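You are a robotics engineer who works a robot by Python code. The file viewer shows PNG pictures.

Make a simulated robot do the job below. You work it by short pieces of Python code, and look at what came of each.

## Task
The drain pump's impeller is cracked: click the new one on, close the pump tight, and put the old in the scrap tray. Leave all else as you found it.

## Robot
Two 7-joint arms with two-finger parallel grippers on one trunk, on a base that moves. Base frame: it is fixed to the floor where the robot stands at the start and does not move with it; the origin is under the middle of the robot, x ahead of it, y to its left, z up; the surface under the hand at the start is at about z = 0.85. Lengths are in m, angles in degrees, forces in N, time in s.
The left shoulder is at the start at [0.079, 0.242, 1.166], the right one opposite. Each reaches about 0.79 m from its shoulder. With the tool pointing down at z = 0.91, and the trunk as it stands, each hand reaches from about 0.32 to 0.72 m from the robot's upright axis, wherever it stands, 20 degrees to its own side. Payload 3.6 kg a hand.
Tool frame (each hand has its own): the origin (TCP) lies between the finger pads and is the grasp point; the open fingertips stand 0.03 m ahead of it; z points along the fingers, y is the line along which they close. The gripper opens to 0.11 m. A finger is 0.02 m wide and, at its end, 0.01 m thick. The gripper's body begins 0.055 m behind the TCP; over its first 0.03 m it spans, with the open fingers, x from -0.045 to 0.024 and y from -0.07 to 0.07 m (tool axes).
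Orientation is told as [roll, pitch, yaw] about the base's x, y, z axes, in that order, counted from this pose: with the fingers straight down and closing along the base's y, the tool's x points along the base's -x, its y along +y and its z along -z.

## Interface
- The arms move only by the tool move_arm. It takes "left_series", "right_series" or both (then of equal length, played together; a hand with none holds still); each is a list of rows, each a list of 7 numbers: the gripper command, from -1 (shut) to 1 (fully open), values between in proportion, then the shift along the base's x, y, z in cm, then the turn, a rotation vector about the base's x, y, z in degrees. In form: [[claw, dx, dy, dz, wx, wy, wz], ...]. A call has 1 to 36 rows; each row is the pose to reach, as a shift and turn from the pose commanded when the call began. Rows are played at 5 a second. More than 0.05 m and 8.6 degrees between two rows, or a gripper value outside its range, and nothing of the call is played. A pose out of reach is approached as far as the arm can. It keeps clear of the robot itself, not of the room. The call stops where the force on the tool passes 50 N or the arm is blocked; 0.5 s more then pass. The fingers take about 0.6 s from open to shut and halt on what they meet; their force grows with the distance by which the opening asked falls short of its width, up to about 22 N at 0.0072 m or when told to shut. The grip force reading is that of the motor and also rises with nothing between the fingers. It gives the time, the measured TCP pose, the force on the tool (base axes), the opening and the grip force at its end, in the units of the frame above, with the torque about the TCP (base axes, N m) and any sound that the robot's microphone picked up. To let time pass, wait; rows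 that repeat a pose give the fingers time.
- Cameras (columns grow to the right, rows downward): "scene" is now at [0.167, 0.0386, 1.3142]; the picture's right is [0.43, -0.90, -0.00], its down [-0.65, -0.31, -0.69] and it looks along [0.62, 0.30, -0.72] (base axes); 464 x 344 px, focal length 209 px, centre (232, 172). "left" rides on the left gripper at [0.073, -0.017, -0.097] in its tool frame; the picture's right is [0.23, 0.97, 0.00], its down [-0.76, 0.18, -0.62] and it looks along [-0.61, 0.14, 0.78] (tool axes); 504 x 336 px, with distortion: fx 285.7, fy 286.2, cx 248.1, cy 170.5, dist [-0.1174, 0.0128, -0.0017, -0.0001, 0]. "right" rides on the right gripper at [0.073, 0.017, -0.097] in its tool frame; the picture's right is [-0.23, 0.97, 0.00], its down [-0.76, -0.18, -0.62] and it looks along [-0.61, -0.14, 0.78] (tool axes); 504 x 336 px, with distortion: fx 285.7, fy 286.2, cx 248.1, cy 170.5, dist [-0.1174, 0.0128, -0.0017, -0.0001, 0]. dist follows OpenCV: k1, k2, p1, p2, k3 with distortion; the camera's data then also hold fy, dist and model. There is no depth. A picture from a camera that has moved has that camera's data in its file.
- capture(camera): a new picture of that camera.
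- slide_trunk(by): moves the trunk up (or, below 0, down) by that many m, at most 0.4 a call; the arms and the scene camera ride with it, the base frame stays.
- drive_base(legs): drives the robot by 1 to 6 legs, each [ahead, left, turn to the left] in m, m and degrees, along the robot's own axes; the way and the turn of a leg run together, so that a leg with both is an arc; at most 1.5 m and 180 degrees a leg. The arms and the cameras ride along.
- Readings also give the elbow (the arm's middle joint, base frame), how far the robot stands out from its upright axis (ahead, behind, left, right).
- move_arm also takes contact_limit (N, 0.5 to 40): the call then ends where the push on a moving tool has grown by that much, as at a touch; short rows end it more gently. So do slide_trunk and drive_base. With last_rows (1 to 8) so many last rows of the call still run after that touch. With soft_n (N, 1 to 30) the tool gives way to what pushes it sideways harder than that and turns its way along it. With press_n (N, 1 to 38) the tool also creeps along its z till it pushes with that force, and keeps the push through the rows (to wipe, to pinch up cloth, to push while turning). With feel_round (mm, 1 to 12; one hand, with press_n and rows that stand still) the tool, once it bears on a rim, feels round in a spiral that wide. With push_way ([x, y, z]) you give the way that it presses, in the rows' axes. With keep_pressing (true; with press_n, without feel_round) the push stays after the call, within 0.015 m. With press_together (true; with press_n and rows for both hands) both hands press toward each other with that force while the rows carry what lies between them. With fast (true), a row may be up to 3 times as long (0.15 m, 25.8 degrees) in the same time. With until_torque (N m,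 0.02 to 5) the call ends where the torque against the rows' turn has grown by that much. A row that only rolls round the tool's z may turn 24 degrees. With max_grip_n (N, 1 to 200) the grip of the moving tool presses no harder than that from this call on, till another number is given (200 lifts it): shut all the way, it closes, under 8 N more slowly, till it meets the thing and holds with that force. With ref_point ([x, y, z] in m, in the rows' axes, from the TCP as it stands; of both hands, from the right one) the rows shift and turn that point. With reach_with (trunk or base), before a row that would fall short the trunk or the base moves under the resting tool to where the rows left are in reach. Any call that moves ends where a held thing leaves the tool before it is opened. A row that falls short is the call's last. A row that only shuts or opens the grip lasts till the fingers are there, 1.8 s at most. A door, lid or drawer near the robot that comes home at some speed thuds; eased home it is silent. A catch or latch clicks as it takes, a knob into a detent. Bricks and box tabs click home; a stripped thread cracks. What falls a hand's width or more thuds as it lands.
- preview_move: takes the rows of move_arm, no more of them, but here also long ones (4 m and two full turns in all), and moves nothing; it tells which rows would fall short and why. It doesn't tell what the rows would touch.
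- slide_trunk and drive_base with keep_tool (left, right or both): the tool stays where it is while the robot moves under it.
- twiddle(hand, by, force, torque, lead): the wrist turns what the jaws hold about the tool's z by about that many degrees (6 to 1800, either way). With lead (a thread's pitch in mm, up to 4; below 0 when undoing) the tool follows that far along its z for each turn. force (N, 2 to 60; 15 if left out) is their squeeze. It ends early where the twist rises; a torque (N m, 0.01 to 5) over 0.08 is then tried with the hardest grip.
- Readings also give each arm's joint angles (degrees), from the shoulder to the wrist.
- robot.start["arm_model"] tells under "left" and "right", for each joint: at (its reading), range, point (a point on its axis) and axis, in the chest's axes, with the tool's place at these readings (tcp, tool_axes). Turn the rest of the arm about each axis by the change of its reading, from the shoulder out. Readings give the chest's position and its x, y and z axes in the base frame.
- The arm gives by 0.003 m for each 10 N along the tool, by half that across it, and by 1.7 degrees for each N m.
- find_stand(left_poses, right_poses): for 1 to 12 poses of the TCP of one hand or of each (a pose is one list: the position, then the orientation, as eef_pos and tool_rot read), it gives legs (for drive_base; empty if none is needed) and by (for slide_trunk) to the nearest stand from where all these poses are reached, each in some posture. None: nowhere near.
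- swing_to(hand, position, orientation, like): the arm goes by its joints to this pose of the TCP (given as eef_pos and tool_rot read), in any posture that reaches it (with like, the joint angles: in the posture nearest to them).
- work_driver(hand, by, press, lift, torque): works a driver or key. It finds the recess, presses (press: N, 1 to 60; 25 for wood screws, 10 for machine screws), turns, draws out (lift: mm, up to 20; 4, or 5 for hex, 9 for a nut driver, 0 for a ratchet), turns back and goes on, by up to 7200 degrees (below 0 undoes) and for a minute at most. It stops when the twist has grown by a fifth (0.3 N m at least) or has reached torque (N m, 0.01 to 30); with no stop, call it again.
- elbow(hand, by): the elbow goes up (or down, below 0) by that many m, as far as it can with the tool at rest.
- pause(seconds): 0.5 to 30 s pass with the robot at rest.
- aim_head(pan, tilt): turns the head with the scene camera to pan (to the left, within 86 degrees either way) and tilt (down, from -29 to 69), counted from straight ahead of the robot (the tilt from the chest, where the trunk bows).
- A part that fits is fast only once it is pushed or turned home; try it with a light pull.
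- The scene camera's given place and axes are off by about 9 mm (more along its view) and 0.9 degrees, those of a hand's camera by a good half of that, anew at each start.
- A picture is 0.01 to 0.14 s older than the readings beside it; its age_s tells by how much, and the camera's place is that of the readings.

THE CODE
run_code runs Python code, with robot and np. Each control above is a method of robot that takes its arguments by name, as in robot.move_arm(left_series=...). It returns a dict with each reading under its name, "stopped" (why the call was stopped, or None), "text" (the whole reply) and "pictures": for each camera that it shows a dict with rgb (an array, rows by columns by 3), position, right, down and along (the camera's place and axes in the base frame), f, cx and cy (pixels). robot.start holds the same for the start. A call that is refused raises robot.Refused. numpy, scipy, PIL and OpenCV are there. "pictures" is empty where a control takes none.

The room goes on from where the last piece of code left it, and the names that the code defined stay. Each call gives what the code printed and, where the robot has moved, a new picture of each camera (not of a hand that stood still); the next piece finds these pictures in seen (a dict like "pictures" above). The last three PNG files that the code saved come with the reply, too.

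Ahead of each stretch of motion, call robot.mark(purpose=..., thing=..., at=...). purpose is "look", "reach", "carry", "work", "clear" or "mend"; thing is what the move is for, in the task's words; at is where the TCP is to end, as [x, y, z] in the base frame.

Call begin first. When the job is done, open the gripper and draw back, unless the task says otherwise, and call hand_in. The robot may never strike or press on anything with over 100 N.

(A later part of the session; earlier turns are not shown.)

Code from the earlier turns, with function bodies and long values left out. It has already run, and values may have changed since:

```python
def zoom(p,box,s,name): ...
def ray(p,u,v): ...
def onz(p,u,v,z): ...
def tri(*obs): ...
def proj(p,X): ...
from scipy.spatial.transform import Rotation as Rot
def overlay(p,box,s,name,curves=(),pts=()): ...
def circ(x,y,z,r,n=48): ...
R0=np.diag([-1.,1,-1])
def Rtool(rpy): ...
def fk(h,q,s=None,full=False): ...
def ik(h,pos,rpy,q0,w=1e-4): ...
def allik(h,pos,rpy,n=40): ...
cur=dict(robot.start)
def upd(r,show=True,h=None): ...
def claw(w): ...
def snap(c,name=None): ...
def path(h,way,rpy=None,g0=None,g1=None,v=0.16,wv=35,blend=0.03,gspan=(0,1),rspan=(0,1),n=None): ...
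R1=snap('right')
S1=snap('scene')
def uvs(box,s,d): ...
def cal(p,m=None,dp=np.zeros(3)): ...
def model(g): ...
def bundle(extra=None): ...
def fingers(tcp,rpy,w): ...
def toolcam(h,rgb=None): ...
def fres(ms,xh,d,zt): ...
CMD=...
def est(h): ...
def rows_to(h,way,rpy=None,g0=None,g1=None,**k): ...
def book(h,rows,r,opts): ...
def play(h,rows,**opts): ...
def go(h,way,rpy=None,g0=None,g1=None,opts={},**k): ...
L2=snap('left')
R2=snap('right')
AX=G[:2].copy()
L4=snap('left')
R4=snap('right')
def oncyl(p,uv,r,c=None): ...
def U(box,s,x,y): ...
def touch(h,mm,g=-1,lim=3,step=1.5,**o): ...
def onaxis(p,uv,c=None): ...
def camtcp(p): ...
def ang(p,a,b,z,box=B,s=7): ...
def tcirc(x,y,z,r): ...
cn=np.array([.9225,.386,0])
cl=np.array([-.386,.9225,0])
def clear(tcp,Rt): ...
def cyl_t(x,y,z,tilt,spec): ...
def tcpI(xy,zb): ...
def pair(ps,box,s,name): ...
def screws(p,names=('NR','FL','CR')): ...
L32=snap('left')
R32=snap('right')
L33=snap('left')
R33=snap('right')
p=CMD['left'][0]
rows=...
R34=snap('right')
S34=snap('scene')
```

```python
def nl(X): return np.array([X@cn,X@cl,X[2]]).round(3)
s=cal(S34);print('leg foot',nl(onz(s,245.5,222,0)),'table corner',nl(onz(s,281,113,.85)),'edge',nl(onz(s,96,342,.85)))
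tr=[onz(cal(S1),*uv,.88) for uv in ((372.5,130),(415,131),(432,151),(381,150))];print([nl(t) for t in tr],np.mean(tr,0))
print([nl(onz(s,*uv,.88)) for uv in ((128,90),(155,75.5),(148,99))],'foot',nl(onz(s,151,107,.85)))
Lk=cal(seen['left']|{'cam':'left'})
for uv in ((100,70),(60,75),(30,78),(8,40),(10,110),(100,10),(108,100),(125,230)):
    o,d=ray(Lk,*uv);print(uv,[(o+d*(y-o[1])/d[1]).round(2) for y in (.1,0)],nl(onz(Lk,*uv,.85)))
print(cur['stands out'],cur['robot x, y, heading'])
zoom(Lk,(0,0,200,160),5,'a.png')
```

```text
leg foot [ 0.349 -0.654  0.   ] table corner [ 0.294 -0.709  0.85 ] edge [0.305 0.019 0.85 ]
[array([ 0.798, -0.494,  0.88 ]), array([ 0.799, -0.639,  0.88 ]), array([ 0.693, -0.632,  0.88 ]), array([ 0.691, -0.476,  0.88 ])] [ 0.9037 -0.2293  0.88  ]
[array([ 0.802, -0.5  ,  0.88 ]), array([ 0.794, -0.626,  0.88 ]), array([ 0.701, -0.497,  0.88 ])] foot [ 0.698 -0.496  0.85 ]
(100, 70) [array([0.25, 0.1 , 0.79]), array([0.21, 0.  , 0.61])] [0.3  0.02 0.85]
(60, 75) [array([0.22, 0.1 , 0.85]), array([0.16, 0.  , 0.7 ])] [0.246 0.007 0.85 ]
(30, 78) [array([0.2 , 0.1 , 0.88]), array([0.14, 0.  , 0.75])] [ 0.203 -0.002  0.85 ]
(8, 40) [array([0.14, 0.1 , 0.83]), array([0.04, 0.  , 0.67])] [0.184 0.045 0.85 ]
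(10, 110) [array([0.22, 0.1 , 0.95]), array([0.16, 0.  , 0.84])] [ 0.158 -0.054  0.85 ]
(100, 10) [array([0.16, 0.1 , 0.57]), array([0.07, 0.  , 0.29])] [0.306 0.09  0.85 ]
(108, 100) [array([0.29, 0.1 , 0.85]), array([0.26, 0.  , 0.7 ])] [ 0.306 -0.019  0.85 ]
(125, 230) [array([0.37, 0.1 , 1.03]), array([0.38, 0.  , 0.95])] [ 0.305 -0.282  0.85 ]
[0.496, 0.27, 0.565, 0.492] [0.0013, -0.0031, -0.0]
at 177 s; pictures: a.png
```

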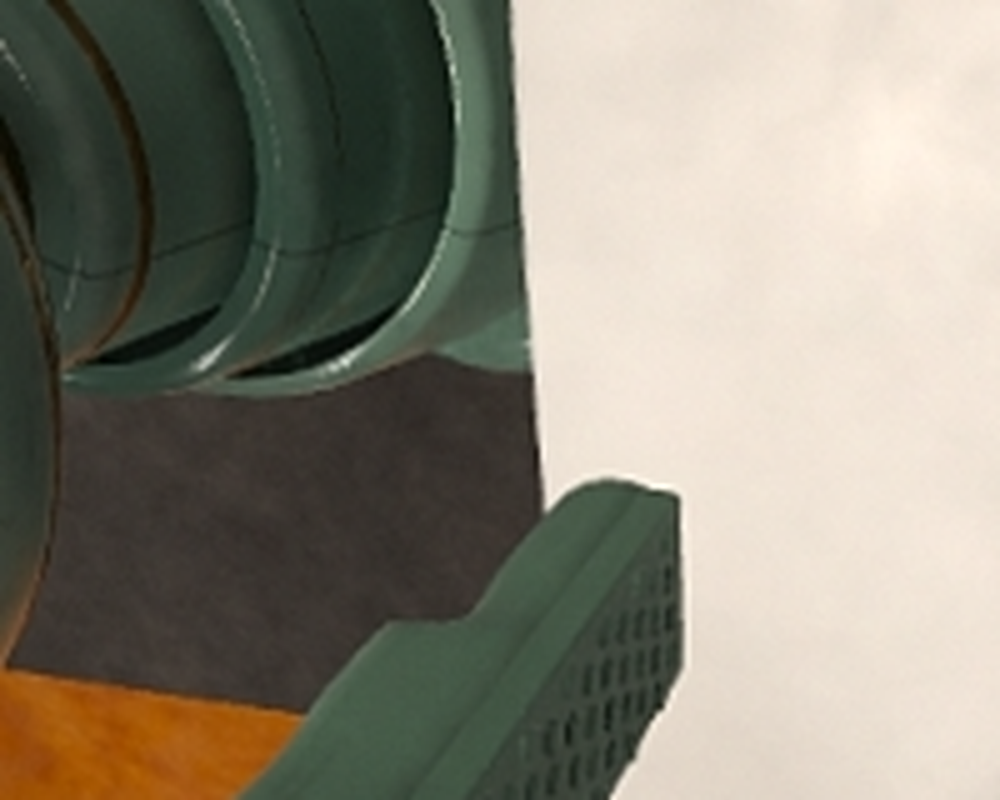

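```python
TR=np.array([.902,-.23])
robot.mark(purpose='carry',thing='old impeller',at=[.892,-.234,.90])
w=(.05*cn-.25*cl);v=Rot.from_euler('z',-12.5,degrees=True).apply(w);print(v)
upd(robot.drive_base(legs=[[float(v[0]),float(v[1]),25]]))
print(cur['robot x, y, heading']);CMD['right']=est('right');CMD['left']=est('left')
S35=snap('scene');R35=snap('right')
overlay(cal(S35),(100,0,400,220),4,'a.png',[np.array(tr),circ(*TR,.853,.01,12)])
RPYT=[0,-14,25];zT=Rtool(RPYT)[:,2];TT=np.array([*TR,.853])-zT*.0455;print(TT)
rowsT=rows_to('right',[TT+[-.03,-.012,.12],TT+[0,0,.055]],RPYT,None,-1,blend=.04,v=.14)
print(robot.preview_move(right_series=rows_to('right',[TT+[-.03,-.012,.12],TT],RPYT,None,-1))['text'])
```

```text
[ 0.0935 -0.2372  0.    ]
stopped: None
left [0.3924, 0.1953, 1.0985] [0.0, -0.1, -44.6] F [0.6, 0.4, 0.1] T [0.01, 0.04, 0.01] w 0.1078 g 0.1 q [137.5, 59.0, -110.8, 122.0, 148.3, -110.6, 25.6]
right [0.6138, -0.1783, 1.1083] [0.1, 0.2, 40.4] F [0.4, -0.2, -0.1] T [-0.02, 0.03, 0.01] w 0.0126 g 21.9 q [124.3, 41.8, -96.4, 110.4, -106.6, 114.2, -164.8]
[0.1411, -0.2098, 25.3]
[ 0.892  -0.2347  0.8971]
right hand would fall short: row 5, 6, 7, 8, 9, 10, 11, 12, 13 (row 5: joint 7 at its end (1 is at the shoulder); short by 0.005 m and 0.0 degrees; another posture of the arm reaches the last pose; with reach_with the robot looks for a place from which the rows are in reach)
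at 179 s; pictures: scene, right, left, a.png
```

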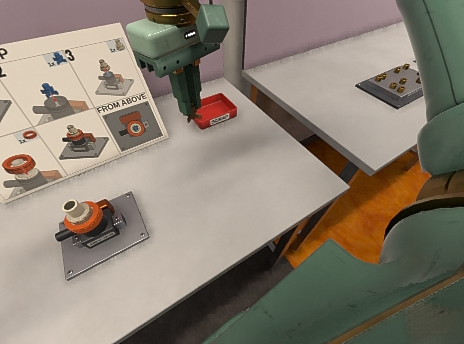

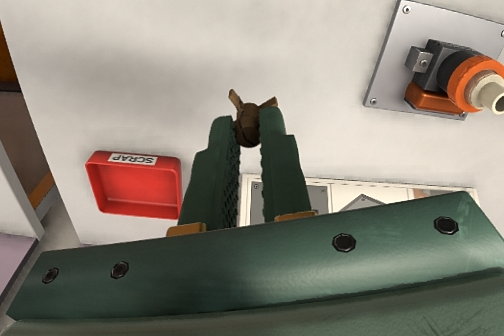

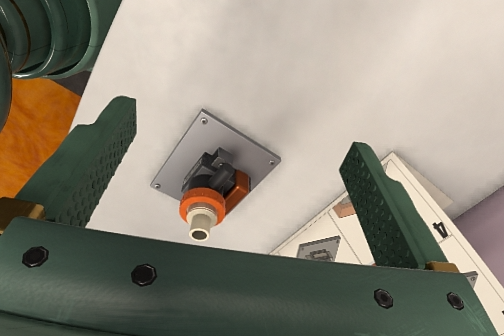

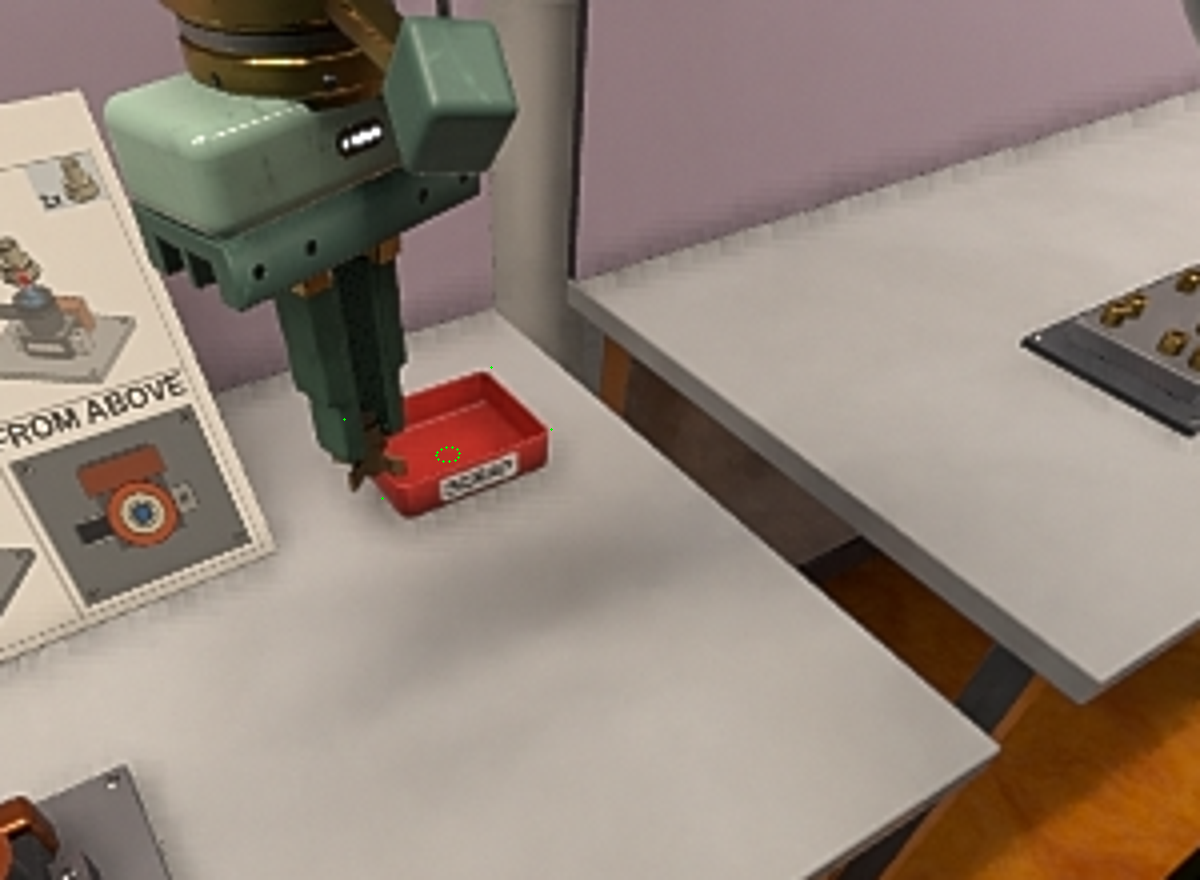

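```python
c4=[onz(cal(R35),*uv,.88) for uv in ((85,163),(179,169),(180,219),(99,213))];print([nl(c) for c in c4],np.mean(c4,0))
TR=(np.mean(c4,0)[:2]+np.array([.902,-.23]))/2
ok=False
for yaw,tilt in ((0,12),(-10,12),(-20,12),(-10,16),(-25,16)):
    Rt=Rot.from_rotvec(-tilt*np.array([-np.sin(.28),np.cos(.28),0]),degrees=True).as_matrix()@Rtool([0,0,yaw])
    RPYT=Rot.from_matrix(Rt@R0).as_euler('xyz',degrees=True);TT=np.array([*TR,.855])-Rt[:,2]*.0455
    t=robot.preview_move(right_series=rows_to('right',[TT+[-.02,-.008,.11],TT-[0,0,.006]],RPYT,None,-1,rspan=(0,.7)))['text'];print(yaw,tilt,t)
    if t.startswith('every'): ok=True;break
if ok and np.linalg.norm(TR-[.902,-.23])<.015:
    robot.mark(purpose='carry',thing='old impeller',at=list(map(float,TT)))
    go('right',[TT+[-.02,-.008,.11],TT+[0,0,.02]],RPYT,None,-1,rspan=(0,.7),blend=.04,v=.13)
    R36=snap('right')
```

```text
[array([ 0.691, -0.631,  0.88 ]), array([ 0.689, -0.487,  0.88 ]), array([ 0.799, -0.493,  0.88 ]), array([ 0.8  , -0.636,  0.88 ])] [ 0.9042 -0.2308  0.88  ]
0 12 every row is in reach
stopped: None
right [0.8935, -0.2321, 0.9198] [3.4, -11.8, -0.3] F [0.0, 0.0, -0.2] T [-0.03, 0.02, 0.0] w 0.0126 g 21.5 q [96.7, 34.6, -98.7, 52.9, -115.2, 82.7, -158.9]
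  | right joints allow a turn about the tool's z of: [350.0, -10.0]
  cmd [ 0.894  -0.233   0.9195] [  3.4 -11.5  -0.3] fk [ 0.8943 -0.2321  0.92  ]
at 183 s; pictures: scene, right
```

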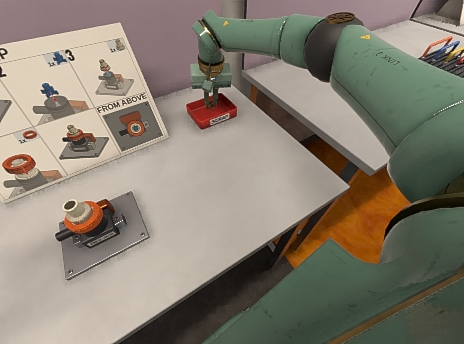

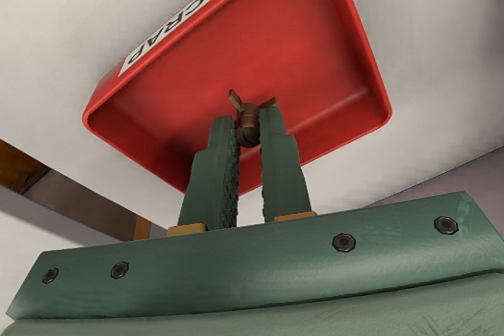

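```python
touch('right',22,lim=2,step=2.5)
p=CMD['right'][0];E=p+[-.12,-.035,.17]
robot.mark(purpose='clear',thing='old impeller',at=list(map(float,E)))
play('right',[[claw(.04),0,0,0,0,0,0]])
go('right',[p+[-.012,-.004,.07],E],None,claw(.04),1,gspan=(.25,.9),blend=.04,v=.12)
R37=snap('right');S37=snap('scene');L37=snap('left')
zoom(S37,(0,40,280,300),4,'a.png');zoom(R37,(130,60,380,260),4,'b.png')
```

```text
stopped: stopped in row 9 (right hand): the force on the tool changed by as much as was asked; the commanded pose now lies on the row's line, as far along as the tool got
right [0.8941, -0.2309, 0.9022] [3.4, -11.8, -0.3] F [-0.4, -0.1, -0.4] T [0.0, 0.02, 0.04] w 0.0126 g 21.5 q [94.7, 33.9, -98.4, 51.4, -114.9, 80.6, -158.7]
  | right joints allow a turn about the tool's z of: [340.0, -10.0]
  | stopped in row 9 (right hand): the force on the tool changed by as much as was asked; the commanded pose now lies on the row's line, as far along as the tool got
  cmd [ 0.8945 -0.2315  0.9024] [  3.4 -11.8  -0.3] fk [ 0.8949 -0.232   0.9026]
stopped: None
right [0.8936, -0.2327, 0.9031] [3.4, -11.7, -0.3] F [0.5, 0.1, 0.5] T [0.01, 0.01, 0.02] w 0.0396 g 0.0 q [94.6, 33.9, -98.4, 51.3, -114.9, 80.6, -158.8]
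  | left_mean force: [0.39, 0.07, 0.11]
  | right_mean force: [0.12, -0.29, -0.3]
  | right joints allow a turn about the tool's z of: [340.0, -10.0]
  cmd [ 0.8945 -0.2315  0.9024] [  3.4 -11.8  -0.3] fk [ 0.8948 -0.2327  0.9016]
stopped: None
right [0.7729, -0.2666, 1.0719] [3.6, -11.5, -0.4] F [1.1, 0.5, -0.3] T [0.0, -0.01, 0.01] w 0.1102 g 0.1 q [119.5, 54.8, -101.4, 96.3, -119.8, 104.0, -146.6]
  | right joints allow a turn about the tool's z of: [340.0, -30.0]
  cmd [ 0.7745 -0.2665  1.0724] [  3.4 -11.8  -0.3] fk [ 0.7736 -0.2667  1.0722]
at 189 s; pictures: scene, right, a.png, b.png
```

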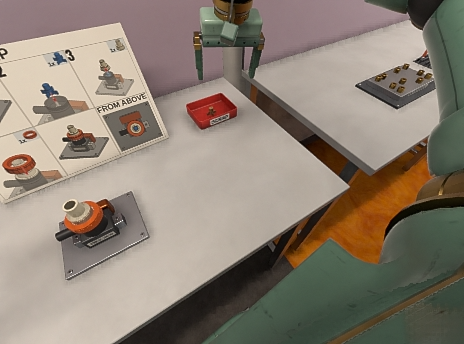

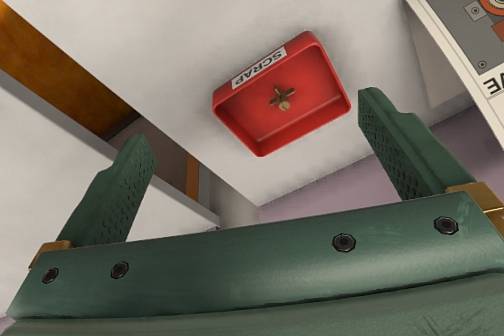

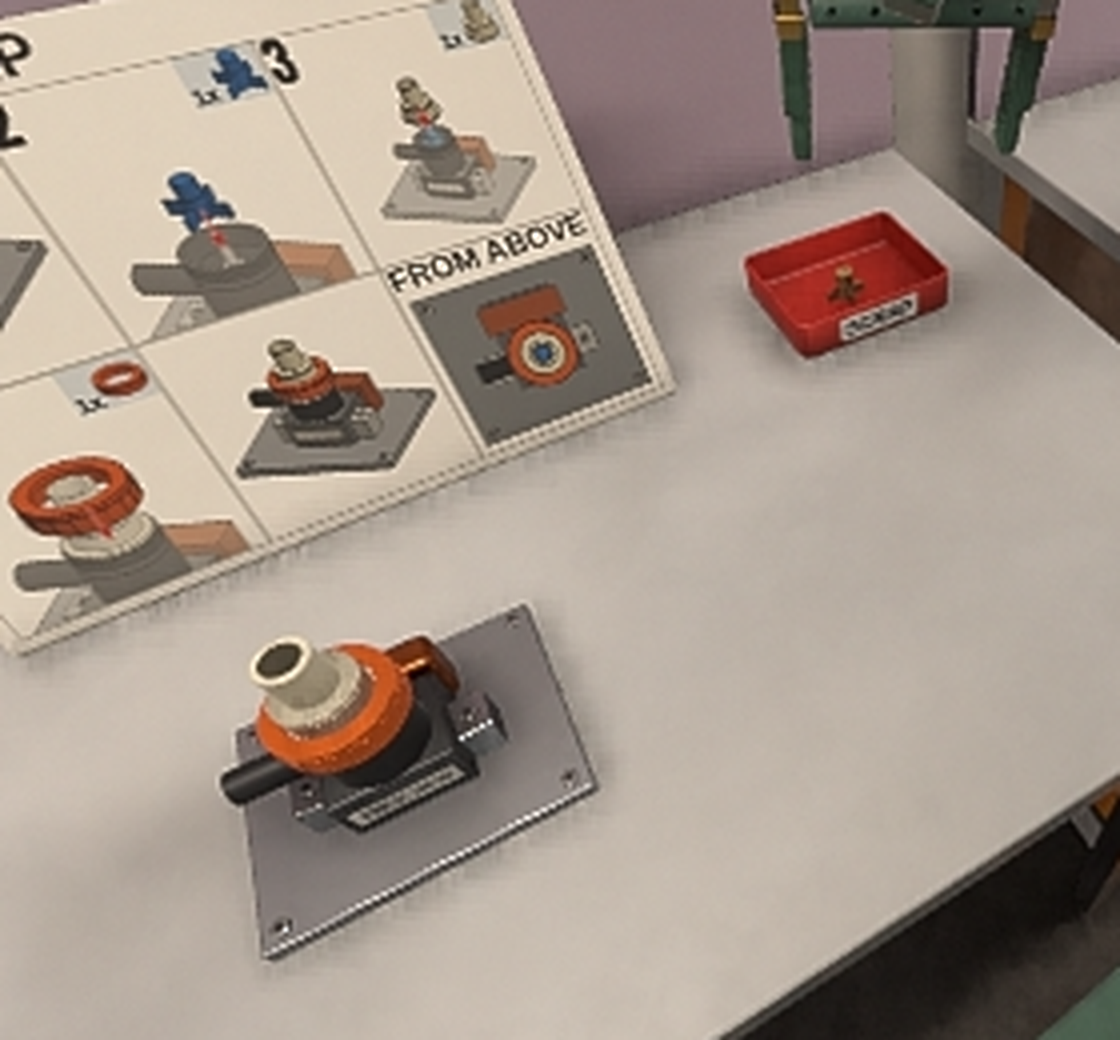

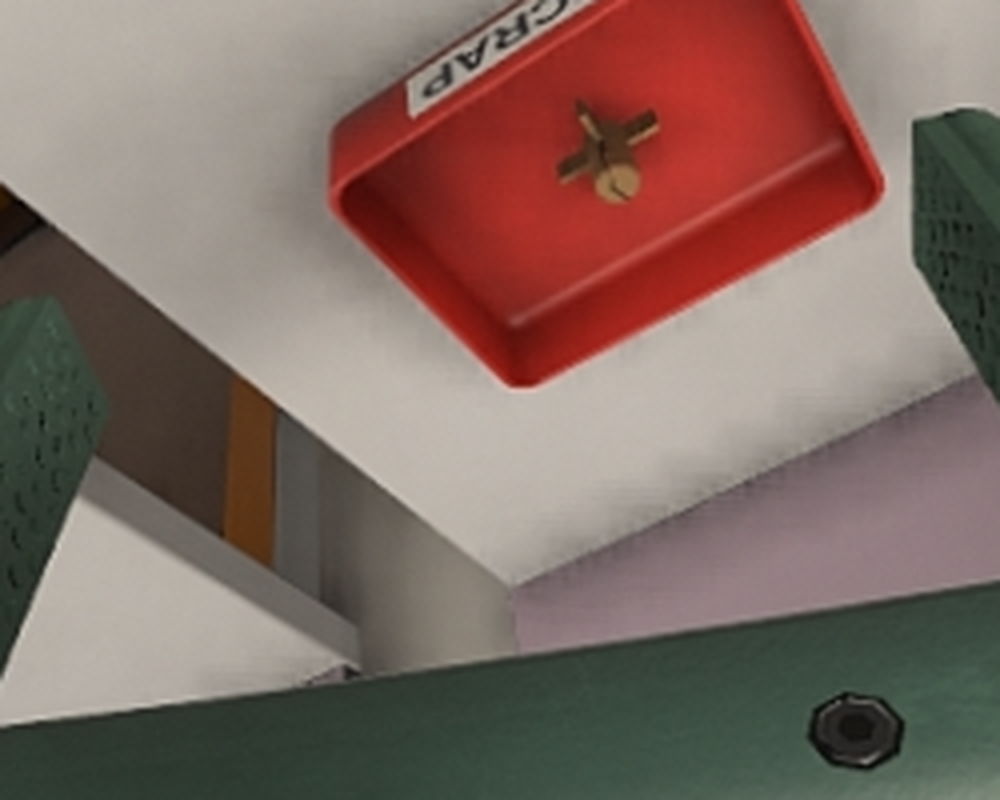

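Request:
hand_in()

```text
Handed in.
```

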